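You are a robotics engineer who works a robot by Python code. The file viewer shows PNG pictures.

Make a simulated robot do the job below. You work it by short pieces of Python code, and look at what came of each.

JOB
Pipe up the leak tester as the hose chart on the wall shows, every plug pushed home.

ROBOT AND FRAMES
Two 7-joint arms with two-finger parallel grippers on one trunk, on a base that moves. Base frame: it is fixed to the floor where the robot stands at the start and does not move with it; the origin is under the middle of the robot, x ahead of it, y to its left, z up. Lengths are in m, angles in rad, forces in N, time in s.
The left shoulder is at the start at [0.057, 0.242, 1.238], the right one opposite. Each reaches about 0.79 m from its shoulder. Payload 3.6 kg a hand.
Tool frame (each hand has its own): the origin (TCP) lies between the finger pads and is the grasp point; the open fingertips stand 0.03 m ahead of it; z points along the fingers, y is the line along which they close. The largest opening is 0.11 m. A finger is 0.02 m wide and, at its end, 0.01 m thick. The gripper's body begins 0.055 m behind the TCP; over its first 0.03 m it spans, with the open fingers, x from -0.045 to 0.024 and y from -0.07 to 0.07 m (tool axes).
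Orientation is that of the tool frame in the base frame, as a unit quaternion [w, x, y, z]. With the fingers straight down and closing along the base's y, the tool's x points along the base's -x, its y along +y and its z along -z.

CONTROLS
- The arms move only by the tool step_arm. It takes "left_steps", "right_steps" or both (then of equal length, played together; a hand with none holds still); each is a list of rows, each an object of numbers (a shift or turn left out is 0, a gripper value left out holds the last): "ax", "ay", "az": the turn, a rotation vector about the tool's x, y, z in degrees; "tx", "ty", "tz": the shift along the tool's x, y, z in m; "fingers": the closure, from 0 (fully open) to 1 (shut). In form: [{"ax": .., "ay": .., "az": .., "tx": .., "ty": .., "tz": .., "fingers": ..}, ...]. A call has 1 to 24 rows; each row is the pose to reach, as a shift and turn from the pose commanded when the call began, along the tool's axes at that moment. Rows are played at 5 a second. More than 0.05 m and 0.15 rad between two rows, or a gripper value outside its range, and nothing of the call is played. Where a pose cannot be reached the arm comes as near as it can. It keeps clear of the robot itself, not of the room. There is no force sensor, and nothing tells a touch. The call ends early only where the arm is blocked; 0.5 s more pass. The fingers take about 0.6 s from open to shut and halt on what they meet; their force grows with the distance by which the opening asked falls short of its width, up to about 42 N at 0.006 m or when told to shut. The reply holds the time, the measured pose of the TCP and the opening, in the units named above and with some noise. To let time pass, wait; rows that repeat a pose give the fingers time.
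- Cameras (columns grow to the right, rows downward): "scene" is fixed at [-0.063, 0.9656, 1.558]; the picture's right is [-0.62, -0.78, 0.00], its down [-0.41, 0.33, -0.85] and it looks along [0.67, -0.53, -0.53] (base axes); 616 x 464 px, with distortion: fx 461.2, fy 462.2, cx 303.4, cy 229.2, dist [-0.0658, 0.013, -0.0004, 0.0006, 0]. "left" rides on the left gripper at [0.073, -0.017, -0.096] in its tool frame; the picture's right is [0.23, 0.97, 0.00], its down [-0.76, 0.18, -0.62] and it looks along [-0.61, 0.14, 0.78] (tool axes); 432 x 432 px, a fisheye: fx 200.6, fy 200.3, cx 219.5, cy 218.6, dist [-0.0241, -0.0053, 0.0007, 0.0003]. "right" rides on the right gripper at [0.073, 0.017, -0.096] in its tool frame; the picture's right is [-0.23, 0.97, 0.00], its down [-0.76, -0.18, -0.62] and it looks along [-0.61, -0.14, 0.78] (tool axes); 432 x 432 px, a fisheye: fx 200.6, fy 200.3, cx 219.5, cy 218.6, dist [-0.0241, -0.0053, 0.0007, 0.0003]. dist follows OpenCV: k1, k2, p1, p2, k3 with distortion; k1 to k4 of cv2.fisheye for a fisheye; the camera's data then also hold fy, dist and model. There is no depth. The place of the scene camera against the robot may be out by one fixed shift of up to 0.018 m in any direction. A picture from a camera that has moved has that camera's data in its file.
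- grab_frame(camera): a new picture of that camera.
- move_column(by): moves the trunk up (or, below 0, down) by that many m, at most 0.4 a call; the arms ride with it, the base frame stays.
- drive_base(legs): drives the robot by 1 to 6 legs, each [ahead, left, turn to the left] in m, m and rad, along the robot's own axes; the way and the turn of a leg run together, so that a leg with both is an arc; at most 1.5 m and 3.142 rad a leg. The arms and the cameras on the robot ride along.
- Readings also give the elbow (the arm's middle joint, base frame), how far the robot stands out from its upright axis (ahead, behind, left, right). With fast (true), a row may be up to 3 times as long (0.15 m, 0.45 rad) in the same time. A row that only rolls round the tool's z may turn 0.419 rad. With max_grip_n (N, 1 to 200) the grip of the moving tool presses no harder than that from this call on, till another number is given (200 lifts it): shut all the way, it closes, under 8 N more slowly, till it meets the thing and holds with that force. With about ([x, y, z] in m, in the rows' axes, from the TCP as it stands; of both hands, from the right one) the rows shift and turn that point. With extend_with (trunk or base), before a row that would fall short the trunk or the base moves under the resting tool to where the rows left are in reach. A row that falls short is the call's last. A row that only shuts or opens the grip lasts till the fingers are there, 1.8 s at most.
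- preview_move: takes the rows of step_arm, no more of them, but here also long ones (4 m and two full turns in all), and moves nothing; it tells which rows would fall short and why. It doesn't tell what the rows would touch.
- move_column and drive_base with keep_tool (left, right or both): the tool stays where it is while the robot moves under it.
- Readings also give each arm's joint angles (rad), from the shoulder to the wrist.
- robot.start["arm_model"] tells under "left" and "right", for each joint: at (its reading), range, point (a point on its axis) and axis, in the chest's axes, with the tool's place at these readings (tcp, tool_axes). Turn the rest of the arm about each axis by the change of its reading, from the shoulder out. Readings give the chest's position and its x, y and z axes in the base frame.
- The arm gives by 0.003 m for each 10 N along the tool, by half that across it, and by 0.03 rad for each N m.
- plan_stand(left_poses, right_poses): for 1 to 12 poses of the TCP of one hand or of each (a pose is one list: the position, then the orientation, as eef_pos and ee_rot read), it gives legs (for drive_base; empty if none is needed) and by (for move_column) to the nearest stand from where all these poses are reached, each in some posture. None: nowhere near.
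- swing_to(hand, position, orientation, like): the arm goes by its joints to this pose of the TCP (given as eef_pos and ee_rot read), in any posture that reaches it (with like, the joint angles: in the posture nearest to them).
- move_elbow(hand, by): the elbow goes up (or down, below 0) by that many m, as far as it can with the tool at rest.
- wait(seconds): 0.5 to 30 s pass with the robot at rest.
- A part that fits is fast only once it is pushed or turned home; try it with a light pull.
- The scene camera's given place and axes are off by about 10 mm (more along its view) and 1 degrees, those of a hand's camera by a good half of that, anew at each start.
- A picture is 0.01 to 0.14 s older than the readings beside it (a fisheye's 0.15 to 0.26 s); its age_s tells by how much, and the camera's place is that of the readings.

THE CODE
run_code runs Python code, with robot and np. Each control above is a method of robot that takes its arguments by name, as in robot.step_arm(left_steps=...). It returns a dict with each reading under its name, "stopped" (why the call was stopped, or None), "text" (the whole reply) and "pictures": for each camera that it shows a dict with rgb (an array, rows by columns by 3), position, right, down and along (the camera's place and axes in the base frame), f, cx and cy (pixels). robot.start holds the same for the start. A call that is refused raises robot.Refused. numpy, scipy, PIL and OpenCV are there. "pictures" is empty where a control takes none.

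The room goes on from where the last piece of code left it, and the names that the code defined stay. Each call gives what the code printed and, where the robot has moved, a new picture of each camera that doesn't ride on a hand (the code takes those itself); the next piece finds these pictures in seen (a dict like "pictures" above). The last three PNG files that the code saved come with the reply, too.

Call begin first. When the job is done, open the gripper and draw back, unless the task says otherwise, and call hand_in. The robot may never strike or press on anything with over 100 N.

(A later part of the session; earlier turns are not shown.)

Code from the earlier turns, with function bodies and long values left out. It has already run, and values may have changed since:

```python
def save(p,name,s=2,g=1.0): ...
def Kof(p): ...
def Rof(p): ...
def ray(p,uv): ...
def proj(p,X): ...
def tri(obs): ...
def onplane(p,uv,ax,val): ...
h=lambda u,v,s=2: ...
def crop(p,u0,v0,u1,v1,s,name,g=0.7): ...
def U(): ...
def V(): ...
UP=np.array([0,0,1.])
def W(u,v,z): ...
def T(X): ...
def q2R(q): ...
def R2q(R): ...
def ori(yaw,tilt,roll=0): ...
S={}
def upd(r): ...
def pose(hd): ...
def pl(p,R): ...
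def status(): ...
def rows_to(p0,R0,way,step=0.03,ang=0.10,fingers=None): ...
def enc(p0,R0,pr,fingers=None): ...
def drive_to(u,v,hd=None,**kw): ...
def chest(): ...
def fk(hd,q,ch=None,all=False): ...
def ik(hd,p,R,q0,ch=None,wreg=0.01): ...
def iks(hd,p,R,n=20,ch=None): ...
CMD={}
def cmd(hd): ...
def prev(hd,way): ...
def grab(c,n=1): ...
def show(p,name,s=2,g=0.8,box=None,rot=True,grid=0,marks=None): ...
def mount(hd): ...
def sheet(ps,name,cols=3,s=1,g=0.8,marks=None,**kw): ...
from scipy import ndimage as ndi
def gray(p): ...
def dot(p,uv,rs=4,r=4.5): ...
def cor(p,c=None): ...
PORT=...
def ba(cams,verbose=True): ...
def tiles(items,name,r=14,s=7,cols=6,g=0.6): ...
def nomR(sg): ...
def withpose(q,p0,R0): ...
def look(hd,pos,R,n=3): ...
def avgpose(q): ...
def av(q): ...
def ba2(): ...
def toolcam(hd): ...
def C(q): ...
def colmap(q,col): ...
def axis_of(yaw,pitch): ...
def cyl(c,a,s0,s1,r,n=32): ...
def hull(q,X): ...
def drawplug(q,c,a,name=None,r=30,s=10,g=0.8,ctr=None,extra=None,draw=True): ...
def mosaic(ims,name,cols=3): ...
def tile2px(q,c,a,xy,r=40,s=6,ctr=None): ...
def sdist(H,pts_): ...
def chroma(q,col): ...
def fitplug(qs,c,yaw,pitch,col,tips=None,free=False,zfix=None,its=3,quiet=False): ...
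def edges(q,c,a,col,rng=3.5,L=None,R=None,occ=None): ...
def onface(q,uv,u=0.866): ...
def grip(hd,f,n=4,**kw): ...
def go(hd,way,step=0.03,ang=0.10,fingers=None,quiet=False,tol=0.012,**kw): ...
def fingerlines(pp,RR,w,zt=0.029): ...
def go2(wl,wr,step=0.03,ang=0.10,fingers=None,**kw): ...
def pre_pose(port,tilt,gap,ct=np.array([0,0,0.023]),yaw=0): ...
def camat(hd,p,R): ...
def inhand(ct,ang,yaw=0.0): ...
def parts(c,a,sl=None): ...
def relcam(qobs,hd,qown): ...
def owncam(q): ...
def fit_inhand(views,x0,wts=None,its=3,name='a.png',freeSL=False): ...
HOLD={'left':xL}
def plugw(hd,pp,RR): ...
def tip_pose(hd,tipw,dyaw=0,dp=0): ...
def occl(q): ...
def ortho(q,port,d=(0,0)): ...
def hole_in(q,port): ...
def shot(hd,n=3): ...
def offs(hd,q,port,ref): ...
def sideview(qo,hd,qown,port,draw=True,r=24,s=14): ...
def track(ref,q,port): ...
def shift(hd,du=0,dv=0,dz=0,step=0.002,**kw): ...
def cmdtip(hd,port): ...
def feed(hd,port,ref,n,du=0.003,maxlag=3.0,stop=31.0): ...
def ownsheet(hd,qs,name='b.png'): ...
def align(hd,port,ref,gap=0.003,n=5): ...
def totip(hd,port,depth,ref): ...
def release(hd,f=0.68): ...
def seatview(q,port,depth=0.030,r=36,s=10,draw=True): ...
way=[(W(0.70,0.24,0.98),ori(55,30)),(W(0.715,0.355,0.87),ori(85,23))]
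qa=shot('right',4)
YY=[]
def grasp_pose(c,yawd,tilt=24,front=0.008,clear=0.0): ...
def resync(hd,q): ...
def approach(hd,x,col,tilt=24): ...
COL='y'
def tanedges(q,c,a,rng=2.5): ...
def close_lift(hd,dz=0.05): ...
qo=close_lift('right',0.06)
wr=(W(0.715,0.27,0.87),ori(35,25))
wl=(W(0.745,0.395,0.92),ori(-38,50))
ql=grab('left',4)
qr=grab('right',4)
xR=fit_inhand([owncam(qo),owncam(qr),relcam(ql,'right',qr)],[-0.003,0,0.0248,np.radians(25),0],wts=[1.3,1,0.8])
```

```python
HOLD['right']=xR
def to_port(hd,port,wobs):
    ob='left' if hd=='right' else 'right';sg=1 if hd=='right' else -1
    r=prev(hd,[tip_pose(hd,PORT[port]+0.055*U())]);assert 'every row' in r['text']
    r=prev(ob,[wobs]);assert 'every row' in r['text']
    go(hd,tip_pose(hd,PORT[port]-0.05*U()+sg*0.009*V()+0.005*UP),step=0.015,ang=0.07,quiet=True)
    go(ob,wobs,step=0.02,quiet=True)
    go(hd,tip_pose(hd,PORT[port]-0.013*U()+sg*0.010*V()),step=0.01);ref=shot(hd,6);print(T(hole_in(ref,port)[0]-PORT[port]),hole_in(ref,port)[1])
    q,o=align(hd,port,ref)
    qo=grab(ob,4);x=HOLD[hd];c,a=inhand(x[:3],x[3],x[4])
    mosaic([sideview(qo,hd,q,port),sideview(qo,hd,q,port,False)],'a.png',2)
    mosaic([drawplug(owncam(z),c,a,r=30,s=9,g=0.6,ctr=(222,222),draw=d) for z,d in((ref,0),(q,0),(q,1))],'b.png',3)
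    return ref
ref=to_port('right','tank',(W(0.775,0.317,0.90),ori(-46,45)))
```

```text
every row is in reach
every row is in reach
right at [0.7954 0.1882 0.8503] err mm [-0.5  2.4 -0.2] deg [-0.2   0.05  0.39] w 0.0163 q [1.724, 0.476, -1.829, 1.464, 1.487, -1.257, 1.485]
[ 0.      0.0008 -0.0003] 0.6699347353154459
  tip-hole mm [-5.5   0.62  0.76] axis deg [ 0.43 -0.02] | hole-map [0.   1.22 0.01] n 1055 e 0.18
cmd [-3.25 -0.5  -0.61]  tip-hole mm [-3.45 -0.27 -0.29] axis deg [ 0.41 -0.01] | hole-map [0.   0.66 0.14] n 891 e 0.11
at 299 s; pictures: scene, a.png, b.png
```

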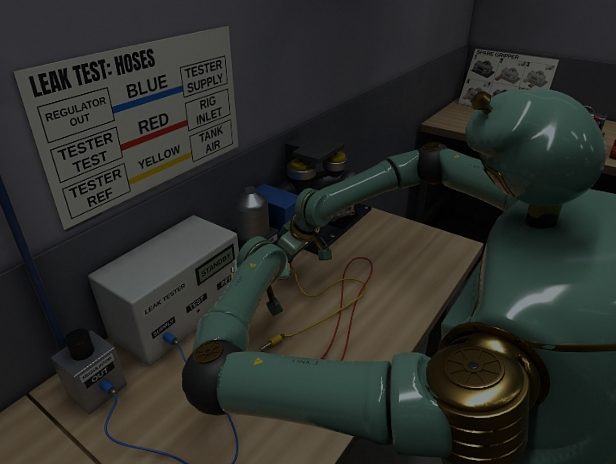

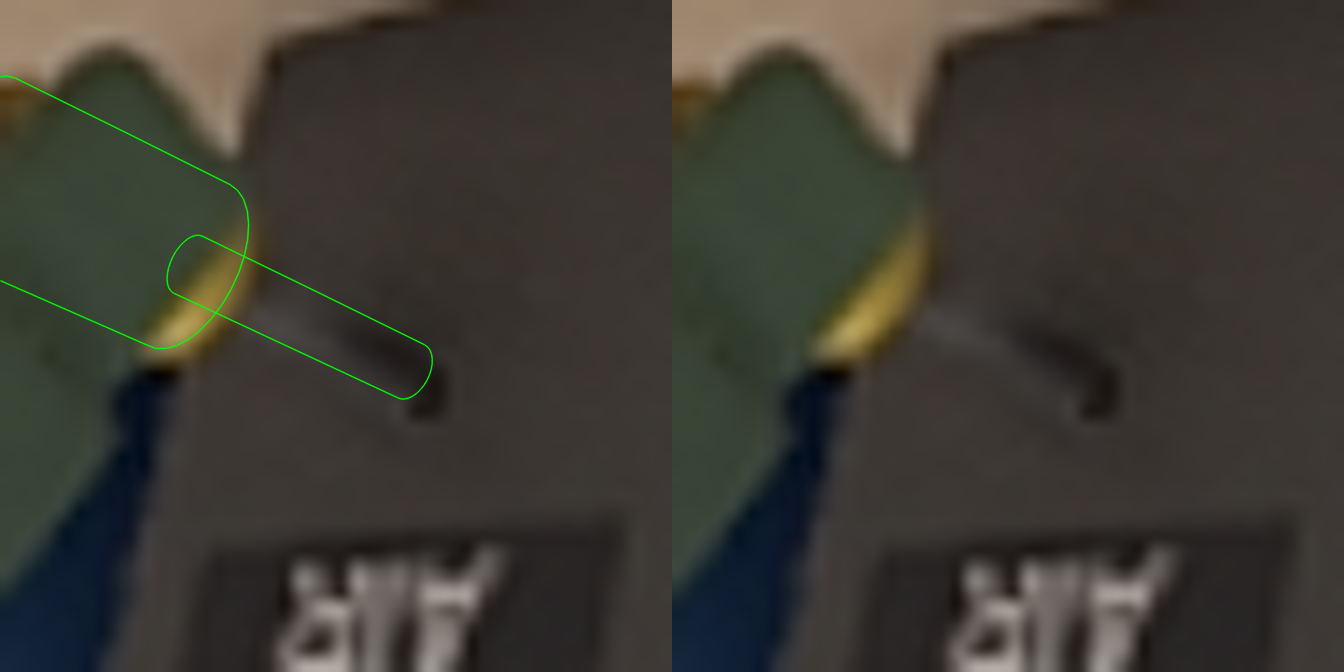

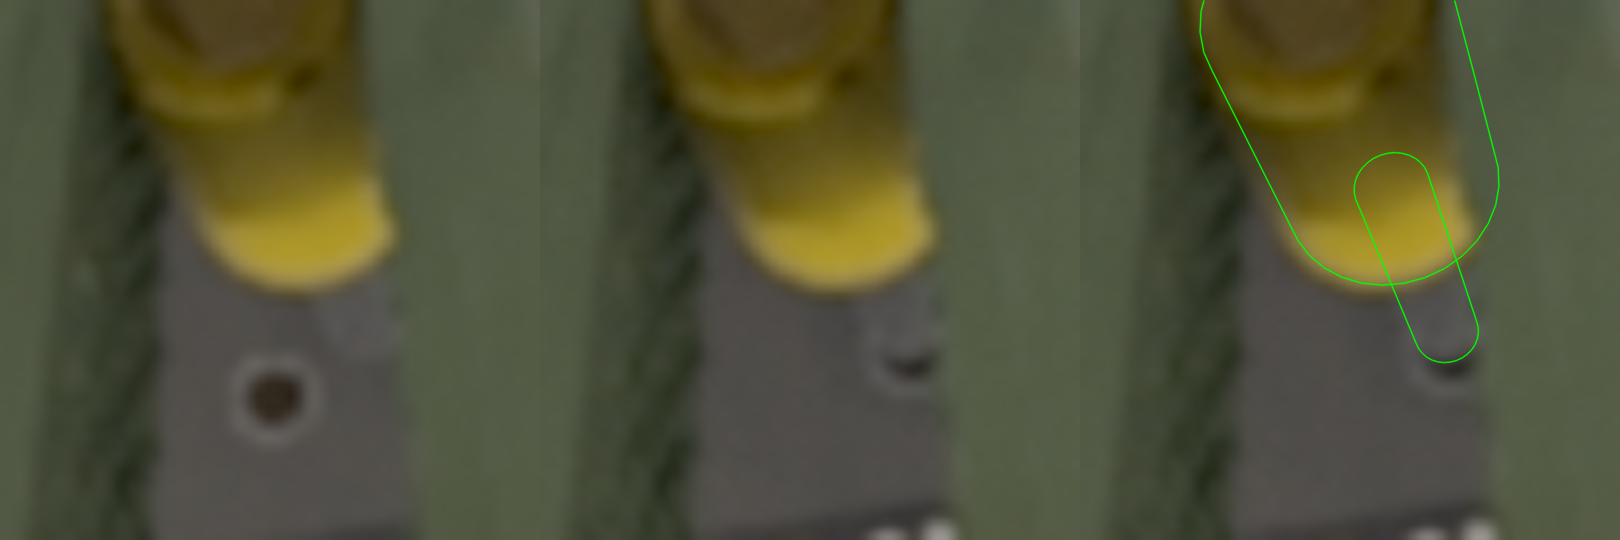

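```python
def insert(hd,port,ref):
    qs_=feed(hd,port,ref,8,stop=19,maxlag=3.5)
    tip,a=plugw(hd,*avgpose(qs_[-1]));d=T(tip-PORT[port])[0]
    if d<0.012:
        print('NOT IN',d);ownsheet(hd,qs_[-4:]);return False
    grip(hd,1.0,n=2,max_grip_n=200)
    qs_=feed(hd,port,ref,10,du=0.0025,maxlag=7.7,stop=39.5)
    ownsheet(hd,qs_[-8:]);return T(plugw(hd,*avgpose(qs_[-1]))[0]-PORT[port])[0]
shift('right',0,0.0002,0.0002)
d=insert('right','tank',ref);print(d)
```

```text
cmd [-0.25 -0.3  -0.41] w 0.0163  tip-hole mm [-0.44  0.09  0.44] axis deg [ 0.31 -0.09] | hole-map [ 0.    0.09 -0.51] n 882 e 0.17
cmd [ 2.75 -0.3  -0.41] w 0.0163  tip-hole mm [1.51 0.28 0.76] axis deg [ 0.25 -0.08] | hole-map [ 0.    0.72 -0.96] n 1002 e 0.13
cmd [ 5.75 -0.3  -0.41] w 0.0163  tip-hole mm [5.39 0.15 0.24] axis deg [ 0.29 -0.03] | hole-map [0.   0.8  0.09] n 1031 e 0.15
cmd [ 8.75 -0.3  -0.41] w 0.0163  tip-hole mm [ 7.89 -0.    0.4 ] axis deg [0.04 0.13] | hole-map [0.   1.97 1.1 ] n 1173 e 0.11
cmd [11.75 -0.3  -0.41] w 0.0163  tip-hole mm [9.   0.03 0.42] axis deg [ 0.1  -0.05] | hole-map [0.   1.   0.35] n 1053 e 0.16
cmd [14.75 -0.3  -0.41] w 0.0163  tip-hole mm [13.48  0.06  0.42] axis deg [0.01 0.09] | hole-map [0.   0.84 1.25] n 1016 e 0.16
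cmd [17.75 -0.3  -0.41] w 0.0163  tip-hole mm [14.99  0.16  0.43] axis deg [ 0.01 -0.12] | hole-map [ 0.    0.5  -0.52] n 1038 e 0.15
right w 0.0165 None
cmd [20.25 -0.3  -0.41] w 0.0165  tip-hole mm [15.57  0.14  0.66] axis deg [ 0.03 -0.22] | hole-map [ 0.    0.26 -0.08] n 957 e 0.14
cmd [22.75 -0.3  -0.41] w 0.0165  tip-hole mm [16.98  0.22  0.57] axis deg [-0.04 -0.5 ] | hole-map [0.   0.84 0.38] n 1040 e 0.16
cmd [25.25 -0.3  -0.41] w 0.0165  tip-hole mm [20.52  0.29  0.55] axis deg [ 0.02 -0.33] | hole-map [0.   0.6  0.82] n 993 e 0.24
cmd [27.75 -0.3  -0.41] w 0.0165  tip-hole mm [22.4   0.36  0.78] axis deg [ 0.06 -0.31] | hole-map [ 0.   -0.16 -0.34] n 929 e 0.19
cmd [30.25 -0.3  -0.41] w 0.0165  tip-hole mm [24.9   0.4   0.81] axis deg [ 0.07 -0.34] | hole-map [0.   0.28 0.36] n 952 e 0.17
cmd [32.75 -0.3  -0.41] w 0.0165  tip-hole mm [27.24  0.44  0.85] axis deg [ 0.01 -0.39] | hole-map [ 0.    0.36 -0.02] n 961 e 0.17
cmd [35.25 -0.3  -0.41] w 0.0165  tip-hole mm [27.69  0.36  0.71] axis deg [-0.13 -0.61] | hole-map [0.   0.63 0.15] n 1004 e 0.18
cmd [37.75 -0.3  -0.41] w 0.0165  tip-hole mm [27.57  0.41  0.62] axis deg [-0.11 -1.02] | hole-map [0.   1.09 0.08] n 977 e 0.2
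0.027570006889801834
at 318 s; pictures: scene, b.png
```

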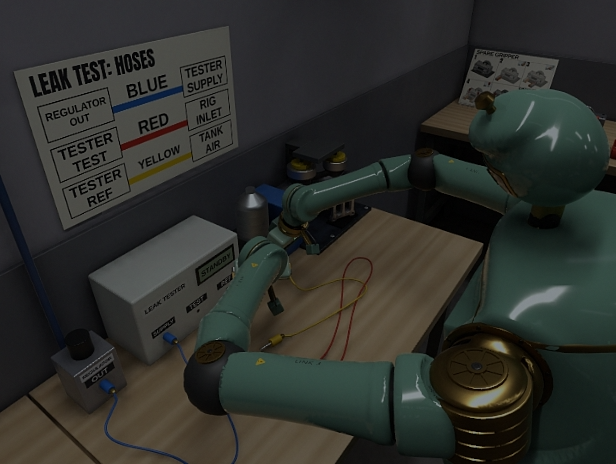

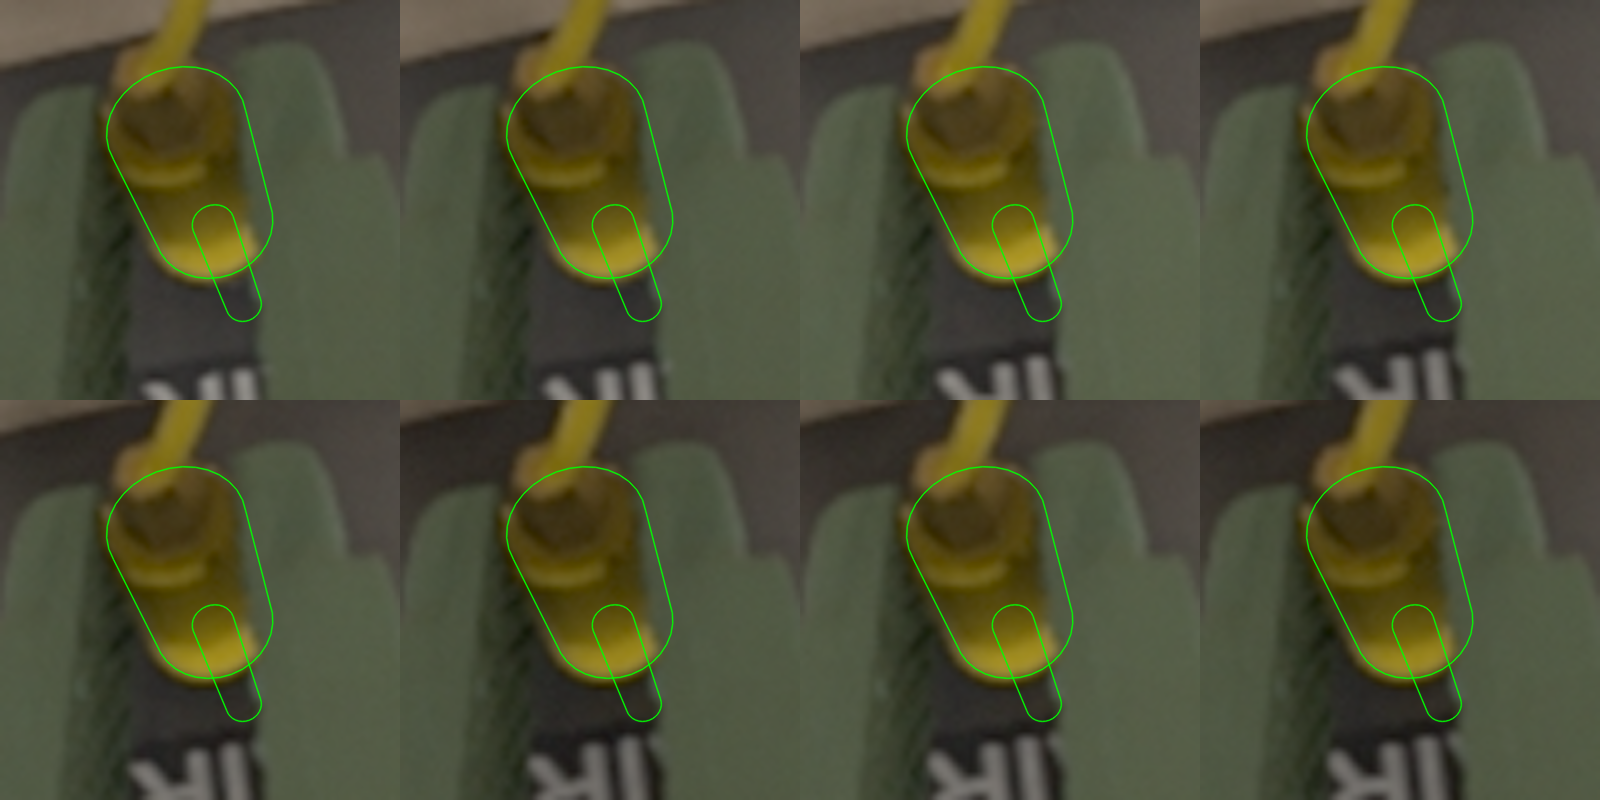

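```python
def finish(hd,port,ref,d):
    d=d*1000
    for dd in(d+0.8,d-2.0,d+0.3):totip(hd,port,dd,ref)
    release(hd)
finish('right','tank',ref,d)
go('right',(W(0.70,0.08,0.96),ori(20,30)),step=0.02)
wl=(PORT['tank']+W(-0.081,0.062,0.065),ori(-65,35));prev('left',[wl])
go('left',wl,fingers=0.3,step=0.015);q=shot('left',4);status()
mosaic([seatview(q,'tank'),seatview(q,'tank',draw=False)],'a.png',2);show(q,'l.png',2,0.7)
```

```text
cmd [28.37 -0.3  -0.41]  tip-hole mm [28.55  0.33  0.53] axis deg [-0.02 -0.12] | hole-map [0.   1.1  0.78] n 955 e 0.18
cmd [25.57 -0.3  -0.41]  tip-hole mm [28.12  0.32  0.67] axis deg [-0.04  0.22] | hole-map [0.   0.89 0.35] n 989 e 0.19
cmd [27.87 -0.3  -0.41]  tip-hole mm [28.1   0.31  0.68] axis deg [-0.06  0.18] | hole-map [0.   0.91 0.4 ] n 981 e 0.19
right w 0.0353 None
right at [0.6995 0.0816 0.96  ] err mm [-0.5  1.6  0. ] deg [0.03 0.08 0.14] w 0.0353 q [1.929, 1.07, -1.761, 2.049, 1.627, -1.262, 1.065]
every row is in reach
left at [0.7856 0.2383 0.8948] err mm [ 0.4 -0.8 -0.2] deg [ 0.1  -0.04  0.06] w 0.0768 q [1.583, 0.061, -1.497, 1.061, 1.759, -1.084, 0.124]
left T [0.7857 0.2382 0.8947] z [ 0.2436 -0.5181 -0.8199] x [-0.3466  0.7431 -0.5725] w 0.0768 q [1.583, 0.063, -1.499, 1.063, 1.758, -1.084, 0.126] elb [0.5596 0.5621 1.069 ]
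right T [0.6994 0.0815 0.9601] z [ 0.4665  0.1726 -0.8675] x [-0.8147 -0.298  -0.4974] w 0.0353 q [1.93, 1.068, -1.761, 2.047, 1.63, -1.264, 1.066] elb [ 0.423  -0.1704  1.1476]
base [0.1568 0.3315] 0.287 chest [0.231  0.3328 1.1306] [-0.244, 0.519] [0.683, 0.322, 0.303, 0.57] t 329.9
at 330 s; pictures: scene, a.png, l.png
```

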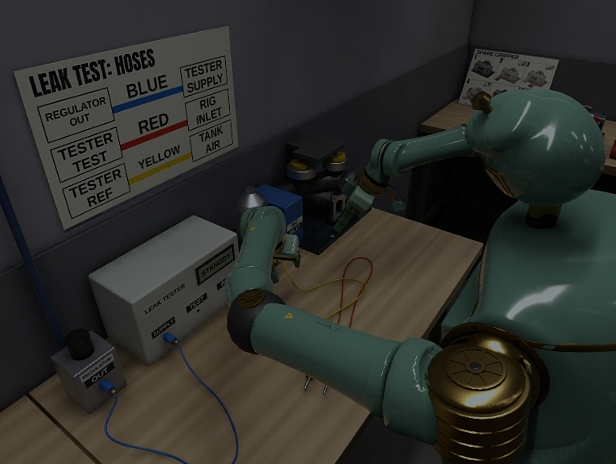

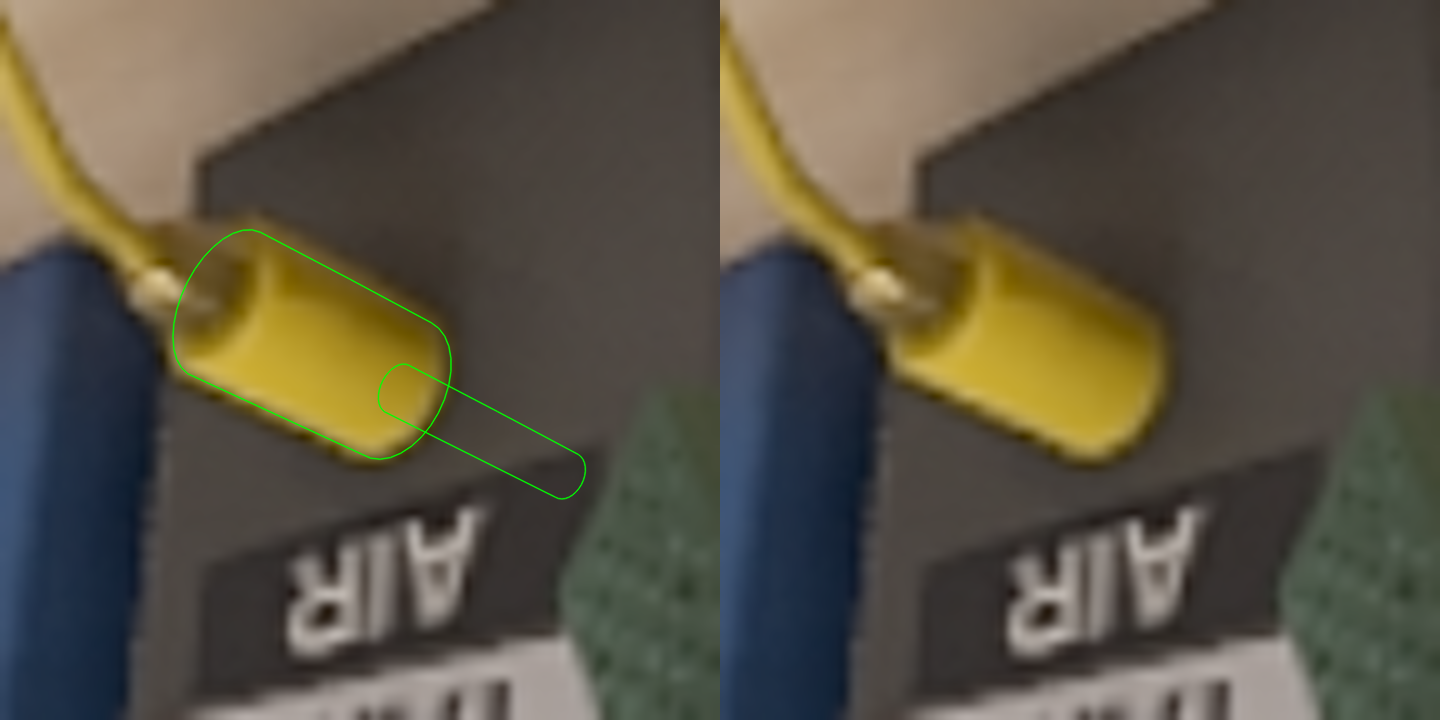

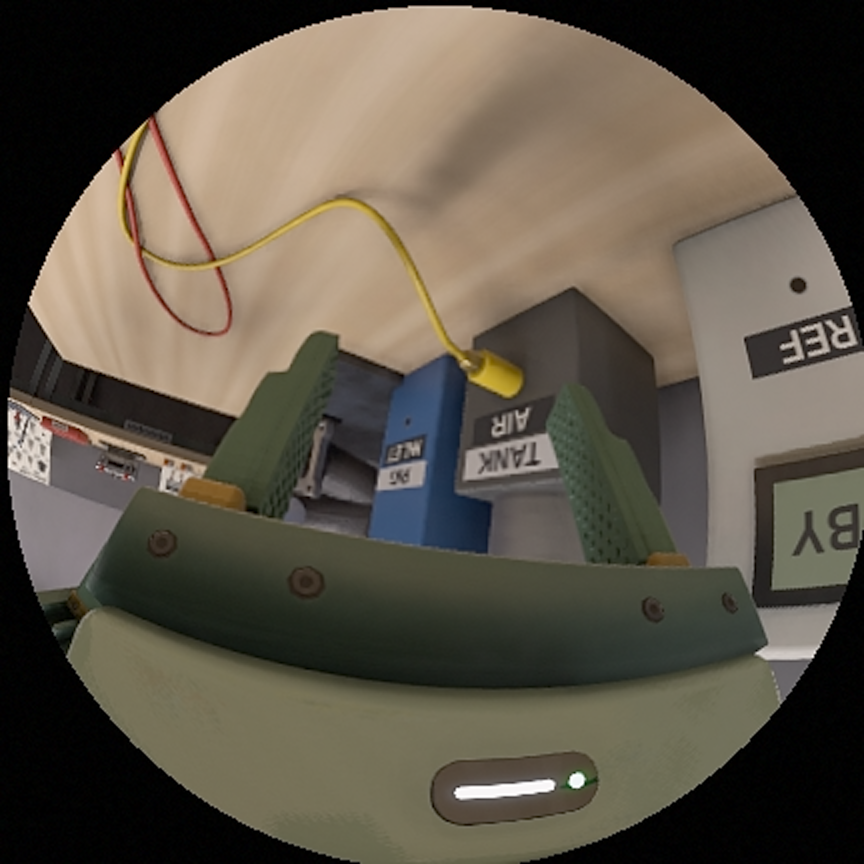

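```python
go('left',[(W(0.72,0.33,0.97),ori(-45,30)),(W(0.68,0.52,1.0),ori(-25,30))],step=0.025)
drive_to(0.16,0.42);CMD.clear()
way=[(W(0.69,0.26,0.94),ori(50,27)),(W(0.69,0.358,0.865),ori(76,24))]
prev('right',way+[(W(0.69,0.358,0.812),ori(76,24))])
go('right',way,fingers=0.72);qa=shot('right',4);resync('right',qa)
x=fitplug([C(qa)],YY[0][:3],YY[0][3],0,'y',zfix=0.7906,its=4)
drawplug(C(qa),x[:3],axis_of(x[3],0),'a.png',r=40,s=8)
if np.linalg.norm(x[:3]-YY[0][:3])<0.004:x=approach('right',x,'y')
```

```text
left at [0.6806 0.5196 1.0005] err mm [ 0.6 -0.4  0.5] deg [-0.19 -0.04  0.09] w 0.0768 q [1.983, 0.958, -1.689, 2.122, 1.723, -1.381, 1.196]
every row is in reach
right at [0.6911 0.358  0.8648] err mm [ 1.1 -0.  -0.2] deg [-0.2  -0.39 -0.28] w 0.0307 q [1.67, 0.559, -1.712, 1.7, 1.841, -1.147, 0.113]
c [0.6922 0.3709 0.7906] yaw 76.0 pitch -0.0 L,R,SL [0.026  0.0082 0.03  ] n [74] res 0.1981437285102905
c [0.6914 0.3708 0.7906] yaw 76.2 pitch -0.0 L,R,SL [0.026  0.0083 0.03  ] n [77] res 0.25398068185709766
right at [0.6893 0.3582 0.8164] err mm [ 0.9 -0.5  0.8] deg [0.21 0.1  0.33] w 0.0307 q [1.566, 0.539, -1.721, 1.641, 1.761, -1.075, 0.047]
c [0.6925 0.3711 0.7906] yaw 76.2 pitch -0.0 L,R,SL [0.026  0.0084 0.03  ] n [77] res 0.19867004324587492
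right at [0.6892 0.3586 0.8109] err mm [ 0.9 -0.7  0.3] deg [0.27 0.   0.32] w 0.0307 q [1.557, 0.536, -1.723, 1.635, 1.751, -1.068, 0.047]
c [0.6917 0.3694 0.7906] yaw 76.8 pitch -0.0 L,R,SL [0.026  0.0084 0.03  ] n [82] res 0.28251484552014716
tcp [0.689  0.3589 0.8113] want [0.6895 0.3589 0.8116] plug in tool [-0.0014 -0.0002  0.0234]
at 342 s; pictures: scene, a.png, r.png
```

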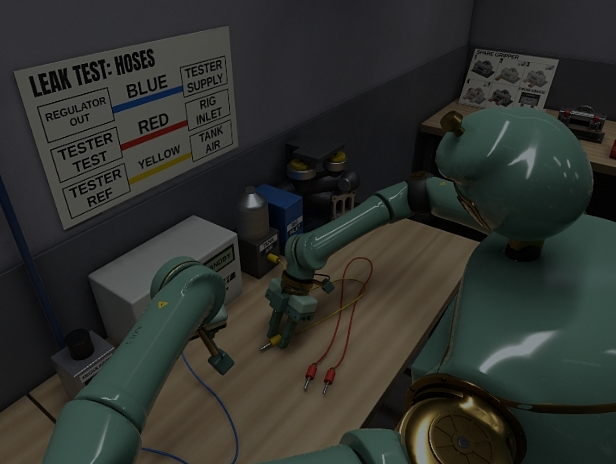

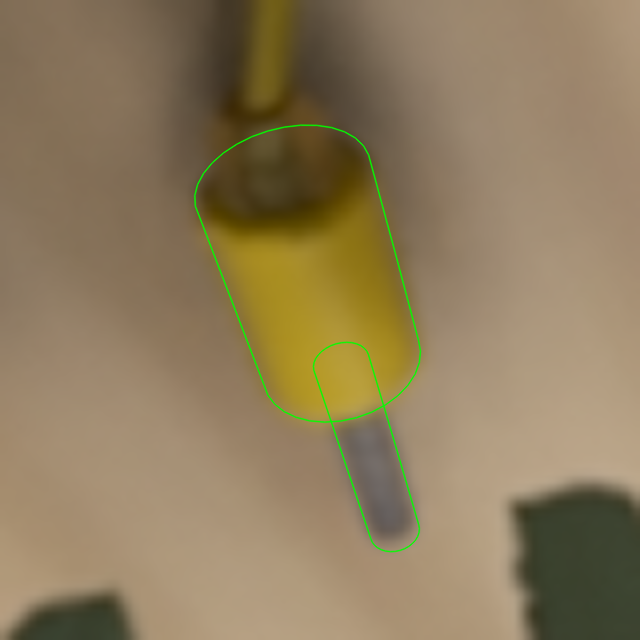

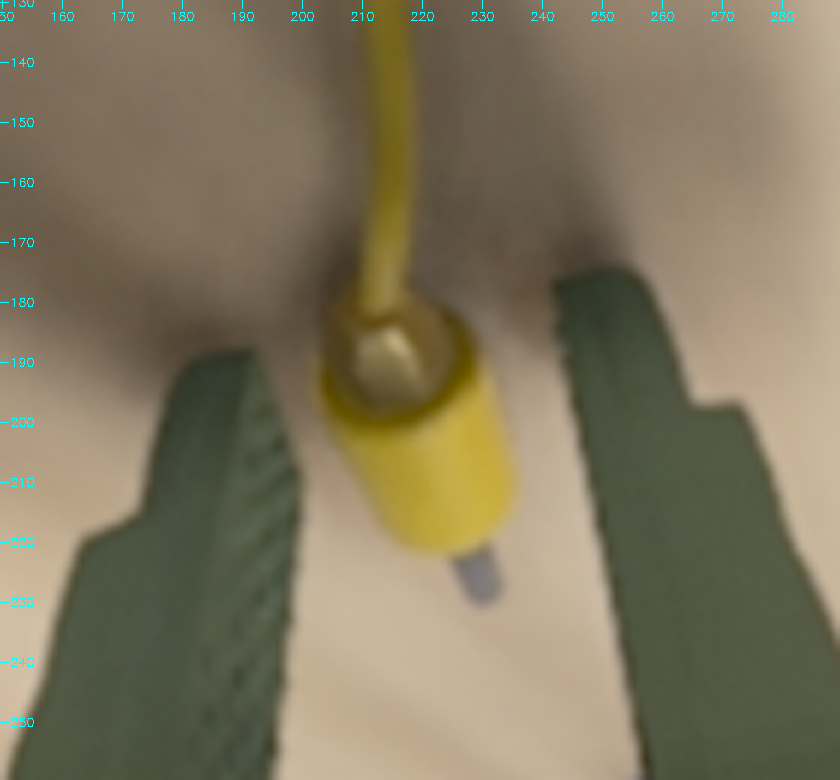

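```python
def measure(v0,u0=0.705):
    wr=(W(u0,v0,0.865),ori(35,25));wl=(W(u0+0.03,v0+0.125,0.922),ori(-38,50))
    assert 'every row' in prev('left',[wl])['text'] and 'every row' in prev('right',[wr])['text']
    go('right',wr,step=0.015,ang=0.07);go('left',wl,step=0.02,fingers=0.15);upd(robot.wait(seconds=0.6))
    ql=grab('left',4);qr=grab('right',4)
    x=fit_inhand([owncam(qo),owncam(qr),relcam(ql,'right',qr)],[-0.003,0,0.0245,np.radians(25),0],wts=[1.3,1,0.8],name='c.png');print(S['right_width'])
    HOLD['right']=x;return x
qo=close_lift('right',0.06)
xR=measure(0.35)
ref=to_port('right','ref',(PORT['ref']+W(-0.093,0.14,0.073),ori(-46,45)))
```

```text
right w 0.0163 None
every row is in reach
every row is in reach
right at [0.7056 0.3507 0.8664] err mm [0.6 0.7 1.4] deg [-0.07 -0.19  0.32] w 0.0163 q [1.738, 0.534, -1.81, 1.817, 1.475, -1.178, 1.133]
left at [0.7351 0.4762 0.9224] err mm [0.1 1.2 0.4] deg [ 0.08 -0.15  0.02] w 0.0936 q [1.611, 0.668, -1.646, 1.941, 0.963, -0.944, 1.189]
c [-0.0036  0.001   0.0252] ang 25.76 yaw -1.17 SL 0.03 tip [-0.0423  0.0002  0.0438] n [(19, 16), (12, 0), (22, 72)] res 0.23
0.0163
every row is in reach
every row is in reach
right at [0.7959 0.3463 0.851 ] err mm [ 0.   0.1 -0.2] deg [-0.04 -0.08  0.32] w 0.0163 q [1.721, 0.302, -1.831, 1.386, 1.491, -1.297, 1.59]
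[-0.     -0.0004  0.0006] 0.8843027888446215
  tip-hole mm [-4.48  1.15  0.34] axis deg [0.31 0.07] | hole-map [-0.    0.15 -0.22] n 1392 e 0.18
cmd [-3.96 -0.92 -0.27]  tip-hole mm [-2.52  0.09  0.35] axis deg [0.35 0.07] | hole-map [-0.    0.35  1.12] n 1285 e 0.23
at 361 s; pictures: scene, c.png, a.png, b.png
```

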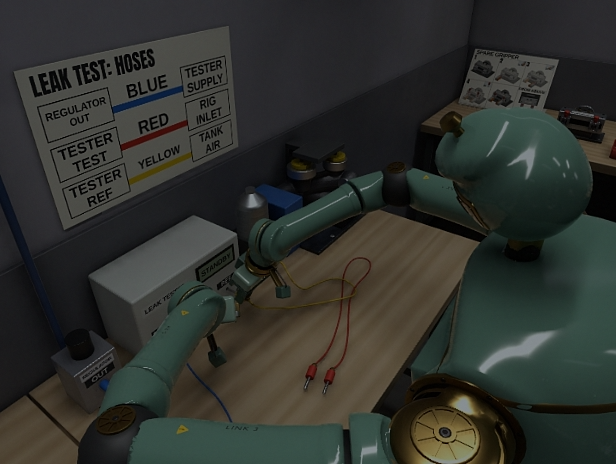

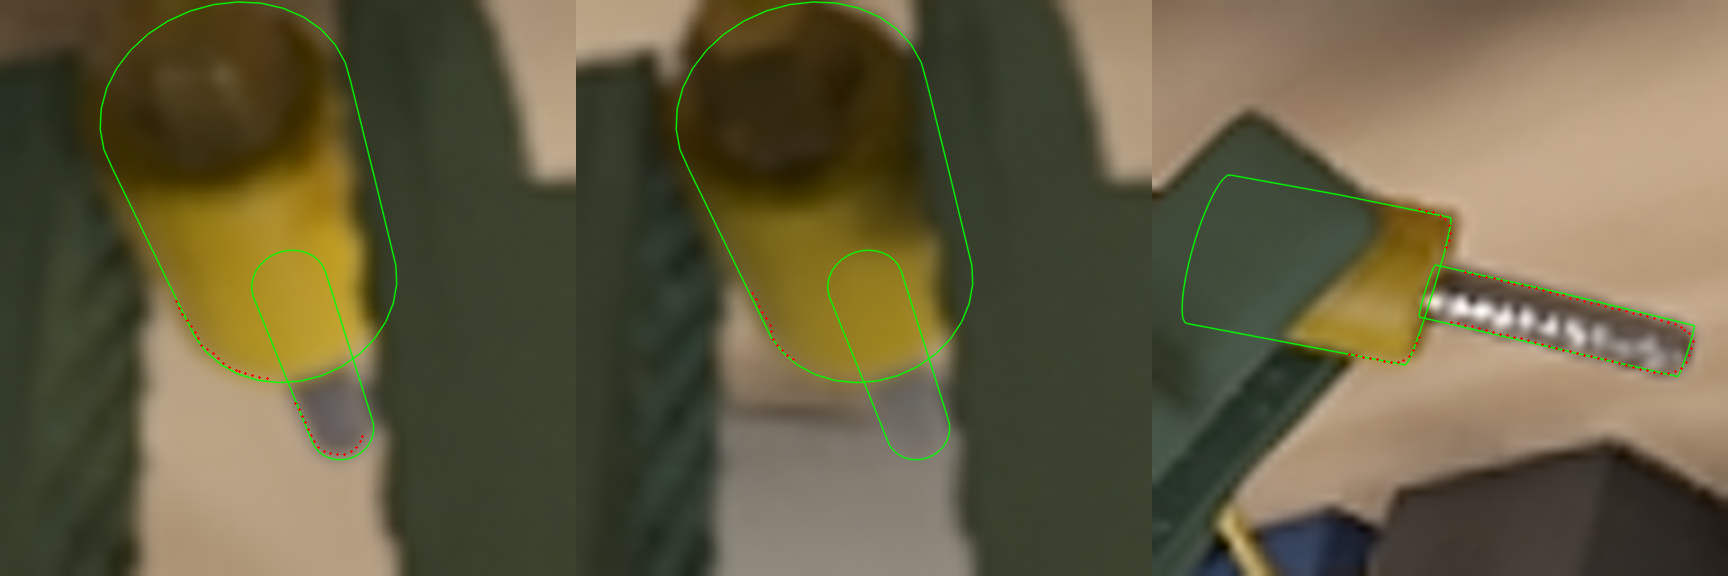

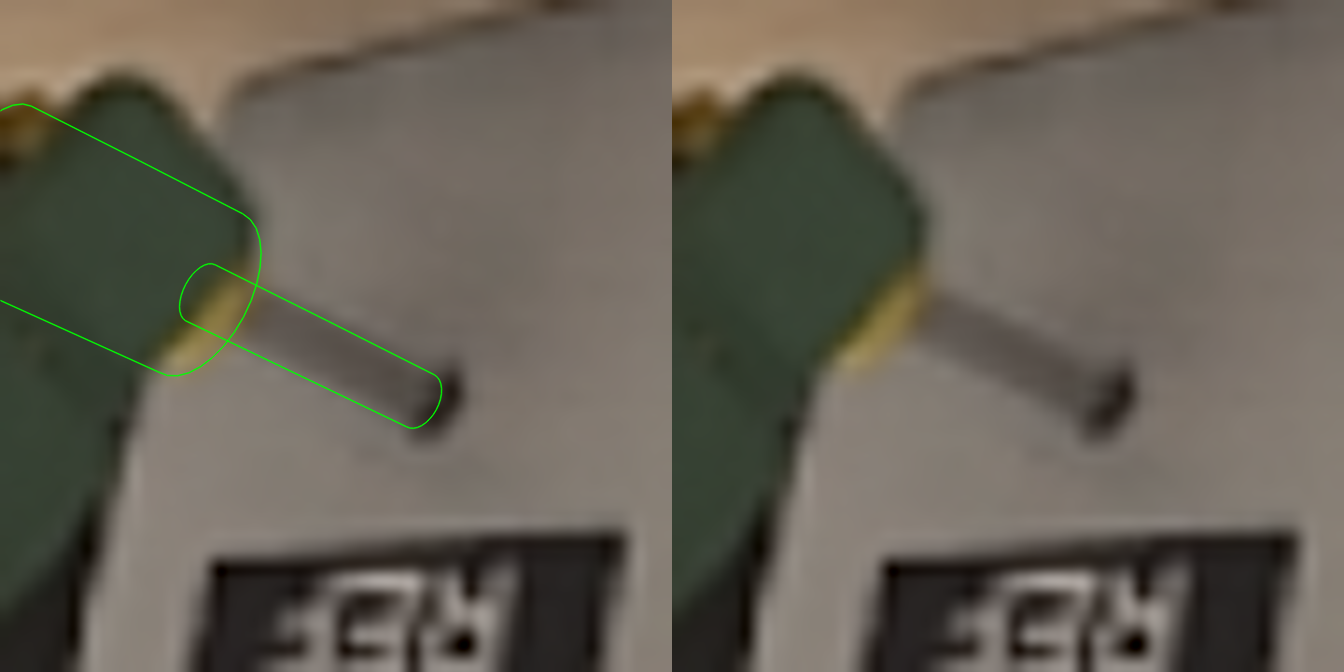

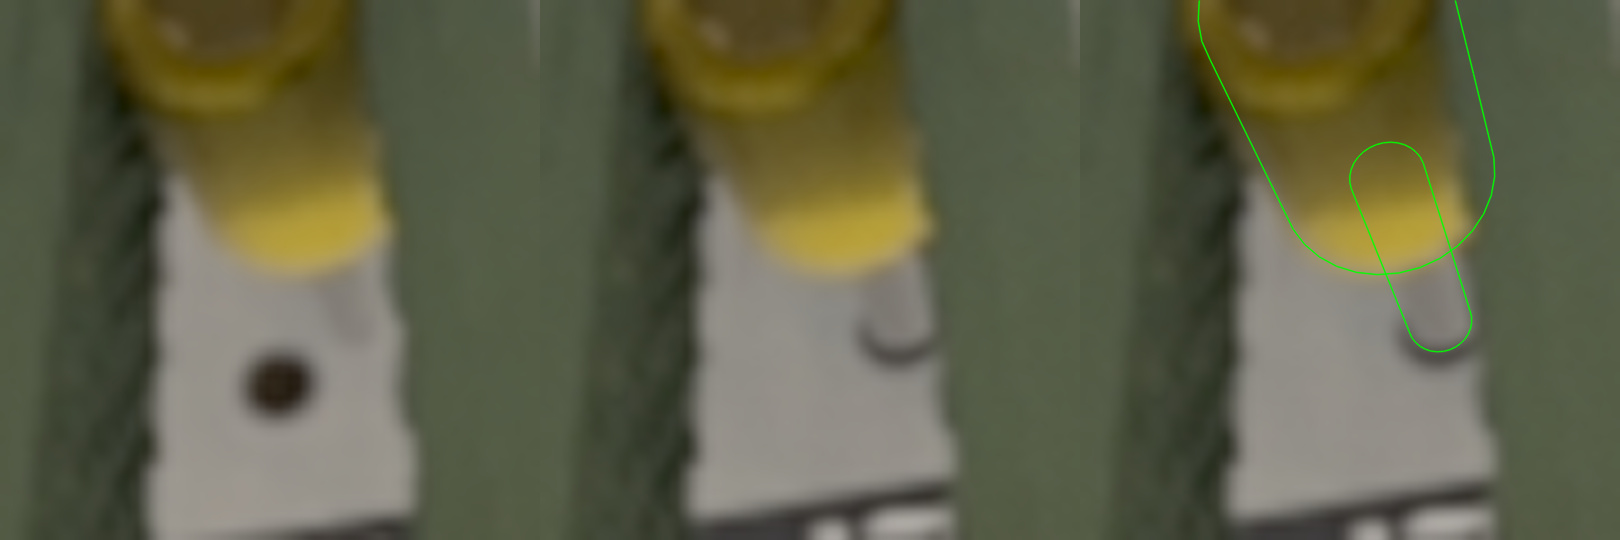

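```python
shift('right',0,0,-0.0002)
d=insert('right','ref',ref);print(d)
```

```text
cmd [-0.96 -0.92 -0.47] w 0.0163  tip-hole mm [-0.42  0.12  0.03] axis deg [0.33 0.06] | hole-map [-0.    0.17  0.87] n 1296 e 0.16
cmd [ 2.04 -0.92 -0.47] w 0.0163  tip-hole mm [ 2.58 -0.18  0.24] axis deg [0.34 0.04] | hole-map [-0.   -0.29 -0.82] n 1206 e 0.16
cmd [ 5.04 -0.92 -0.47] w 0.0163  tip-hole mm [ 5.62 -0.02  0.28] axis deg [ 0.43 -0.08] | hole-map [-0.   -0.37 -0.46] n 1232 e 0.18
cmd [ 8.04 -0.92 -0.47] w 0.0163  tip-hole mm [ 8.43 -0.3  -0.06] axis deg [ 0.34 -0.05] | hole-map [-0.    0.17 -0.27] n 1288 e 0.21
cmd [11.04 -0.92 -0.47] w 0.0163  tip-hole mm [10.02 -0.21  0.  ] axis deg [ 0.31 -0.24] | hole-map [-0.    0.06  0.59] n 1255 e 0.2
cmd [14.04 -0.92 -0.47] w 0.0163  tip-hole mm [13.25 -0.13  0.04] axis deg [ 0.27 -0.24] | hole-map [-0.    0.49 -0.3 ] n 1355 e 0.21
cmd [17.04 -0.92 -0.47] w 0.0163  tip-hole mm [16.03 -0.1   0.06] axis deg [ 0.21 -0.24] | hole-map [-0.    0.41 -0.49] n 1351 e 0.2
right w 0.0163 None
cmd [19.54 -0.92 -0.47] w 0.0163  tip-hole mm [17.01 -0.27 -0.13] axis deg [-0.04 -0.44] | hole-map [0.   0.99 0.55] n 1374 e 0.23
cmd [22.04 -0.92 -0.47] w 0.0163  tip-hole mm [17.82 -0.12  0.15] axis deg [-0.05 -0.52] | hole-map [-0.    0.42  0.1 ] n 1329 e 0.18
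cmd [24.54 -0.92 -0.47] w 0.0163  tip-hole mm [19.92 -0.04  0.35] axis deg [-0.17 -0.51] | hole-map [-0.   -0.35 -0.15] n 1228 e 0.21
cmd [27.04 -0.92 -0.47] w 0.0163  tip-hole mm [23.08  0.1   0.38] axis deg [-0.08 -0.67] | hole-map [-0.    0.65 -0.16] n 1267 e 0.21
cmd [29.54 -0.92 -0.47] w 0.0163  tip-hole mm [25.89 -0.07  0.14] axis deg [-0.13 -0.52] | hole-map [-0.    0.13 -0.04] n 1172 e 0.22
cmd [32.04 -0.92 -0.47] w 0.0163  tip-hole mm [28.86 -0.02  0.11] axis deg [-0.09 -0.57] | hole-map [-0.   -0.83  0.34] n 1002 e 0.19
cmd [34.54 -0.92 -0.47] w 0.0163  tip-hole mm [28.56  0.15  0.19] axis deg [-0.11 -0.87] | hole-map [-0.    0.23 -0.16] n 1025 e 0.19
cmd [37.04 -0.92 -0.47] w 0.0163  tip-hole mm [28.79  0.11  0.04] axis deg [-0.22 -1.22] | hole-map [-0.    0.12 -0.04] n 970 e 0.21
0.028786321932460234
at 379 s; pictures: scene, b.png
```

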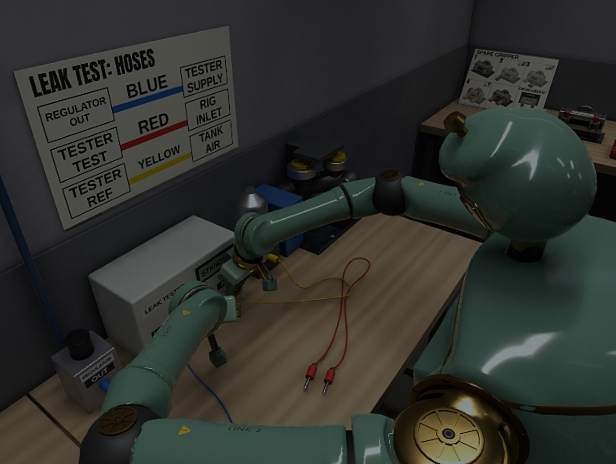

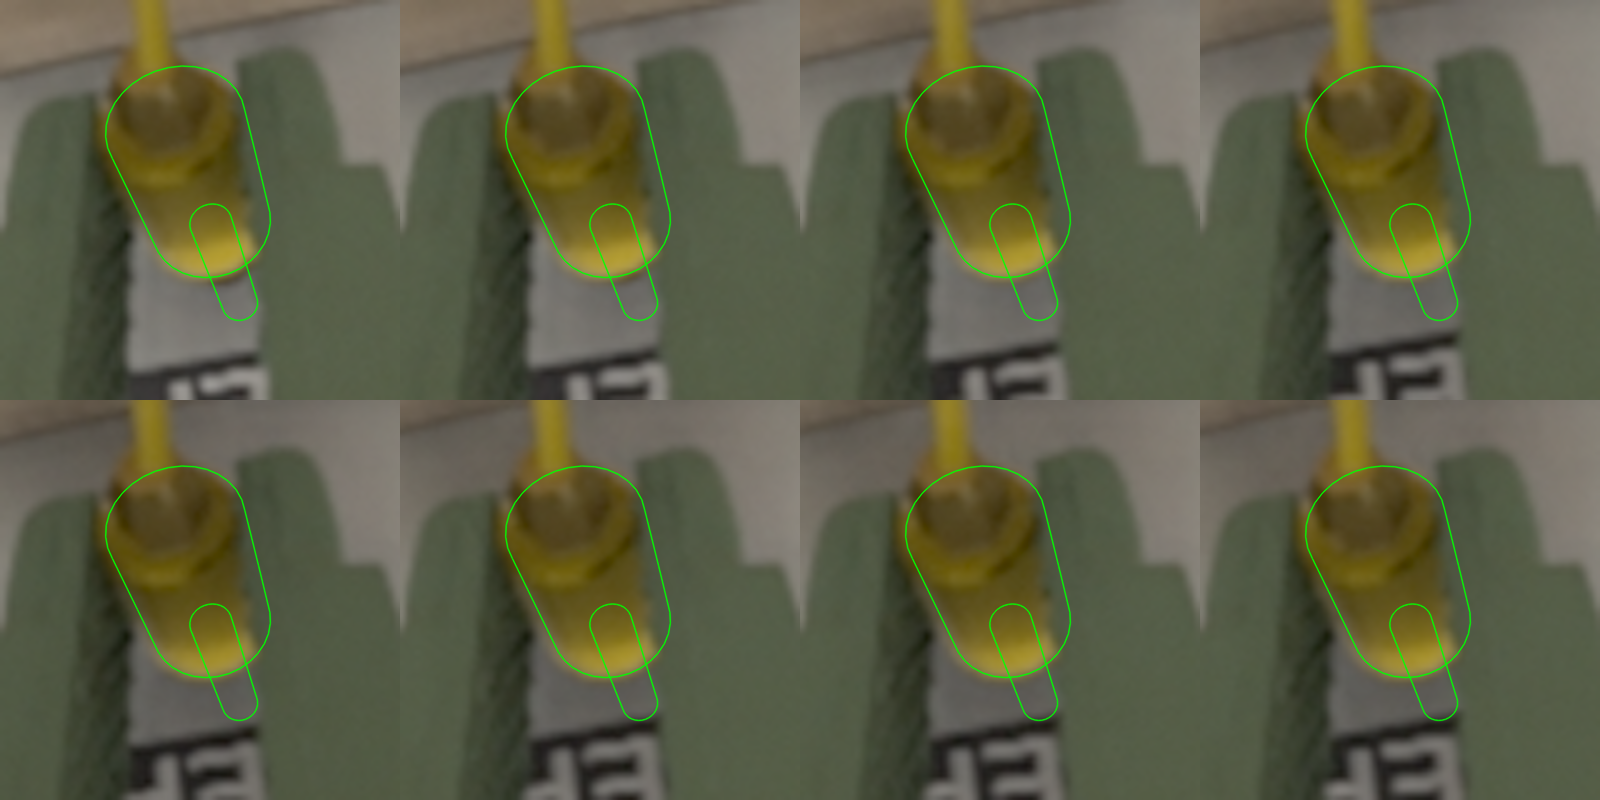

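```python
finish('right','ref',ref,d)
go('right',(W(0.69,0.20,0.97),ori(20,30)),step=0.02)
def check(port):
    wl=(PORT[port]+W(-0.081,0.062,0.065),ori(-65,35));assert 'every row' in prev('left',[wl])['text']
    go('left',wl,fingers=0.3,step=0.015);q=shot('left',4)
    mosaic([seatview(q,port),seatview(q,port,draw=False)],'a.png',2);return q
q=check('ref')
go('left',[(W(0.73,0.48,0.97),ori(-45,30)),(W(0.68,0.60,1.0),ori(-25,30))],step=0.025)
go('right',(W(0.66,0.26,1.02),ori(30,0)),fingers=0.0);qa=shot('right',3);show(qa,'r.png',2.4,0.7,grid=20)
```

```text
cmd [29.58 -0.92 -0.47]  tip-hole mm [28.94  0.02  0.21] axis deg [-0.14 -0.5 ] | hole-map [-0.    0.03  0.51] n 952 e 0.2
cmd [26.79 -0.92 -0.47]  tip-hole mm [28.94 -0.01  0.32] axis deg [-0.06 -0.07] | hole-map [-0.    0.29  0.77] n 979 e 0.22
cmd [29.09 -0.92 -0.47]  tip-hole mm [28.95  0.01  0.29] axis deg [-0.04 -0.13] | hole-map [-0.    0.3   0.77] n 963 e 0.22
right w 0.0354 None
right at [0.6925 0.2011 0.9689] err mm [ 2.5  1.1 -1.1] deg [-0.08  0.08  0.11] w 0.0354 q [1.943, 1.012, -1.747, 2.101, 1.625, -1.321, 1.194]
every row is in reach
left at [0.7847 0.3983 0.8951] err mm [-0.3 -1.2  0. ] deg [-0.04  0.18 -0.29] w 0.0765 q [1.681, 0.284, -1.674, 1.269, 1.895, -0.955, 0.054]
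left at [0.68   0.6005 1.0011] err mm [-0.   0.5  1.1] deg [-0.05  0.17 -0.13] w 0.0765 q [2.182, 0.908, -1.939, 2.124, 1.712, -1.216, 1.189]
right at [0.6599 0.2609 1.0211] err mm [-0.1  0.9  1.1] deg [ 0.13 -0.1   0.21] w 0.1099 q [2.157, 0.628, -1.822, 1.773, 2.433, -1.801, 1.127]
at 395 s; pictures: scene, a.png, r.png
```

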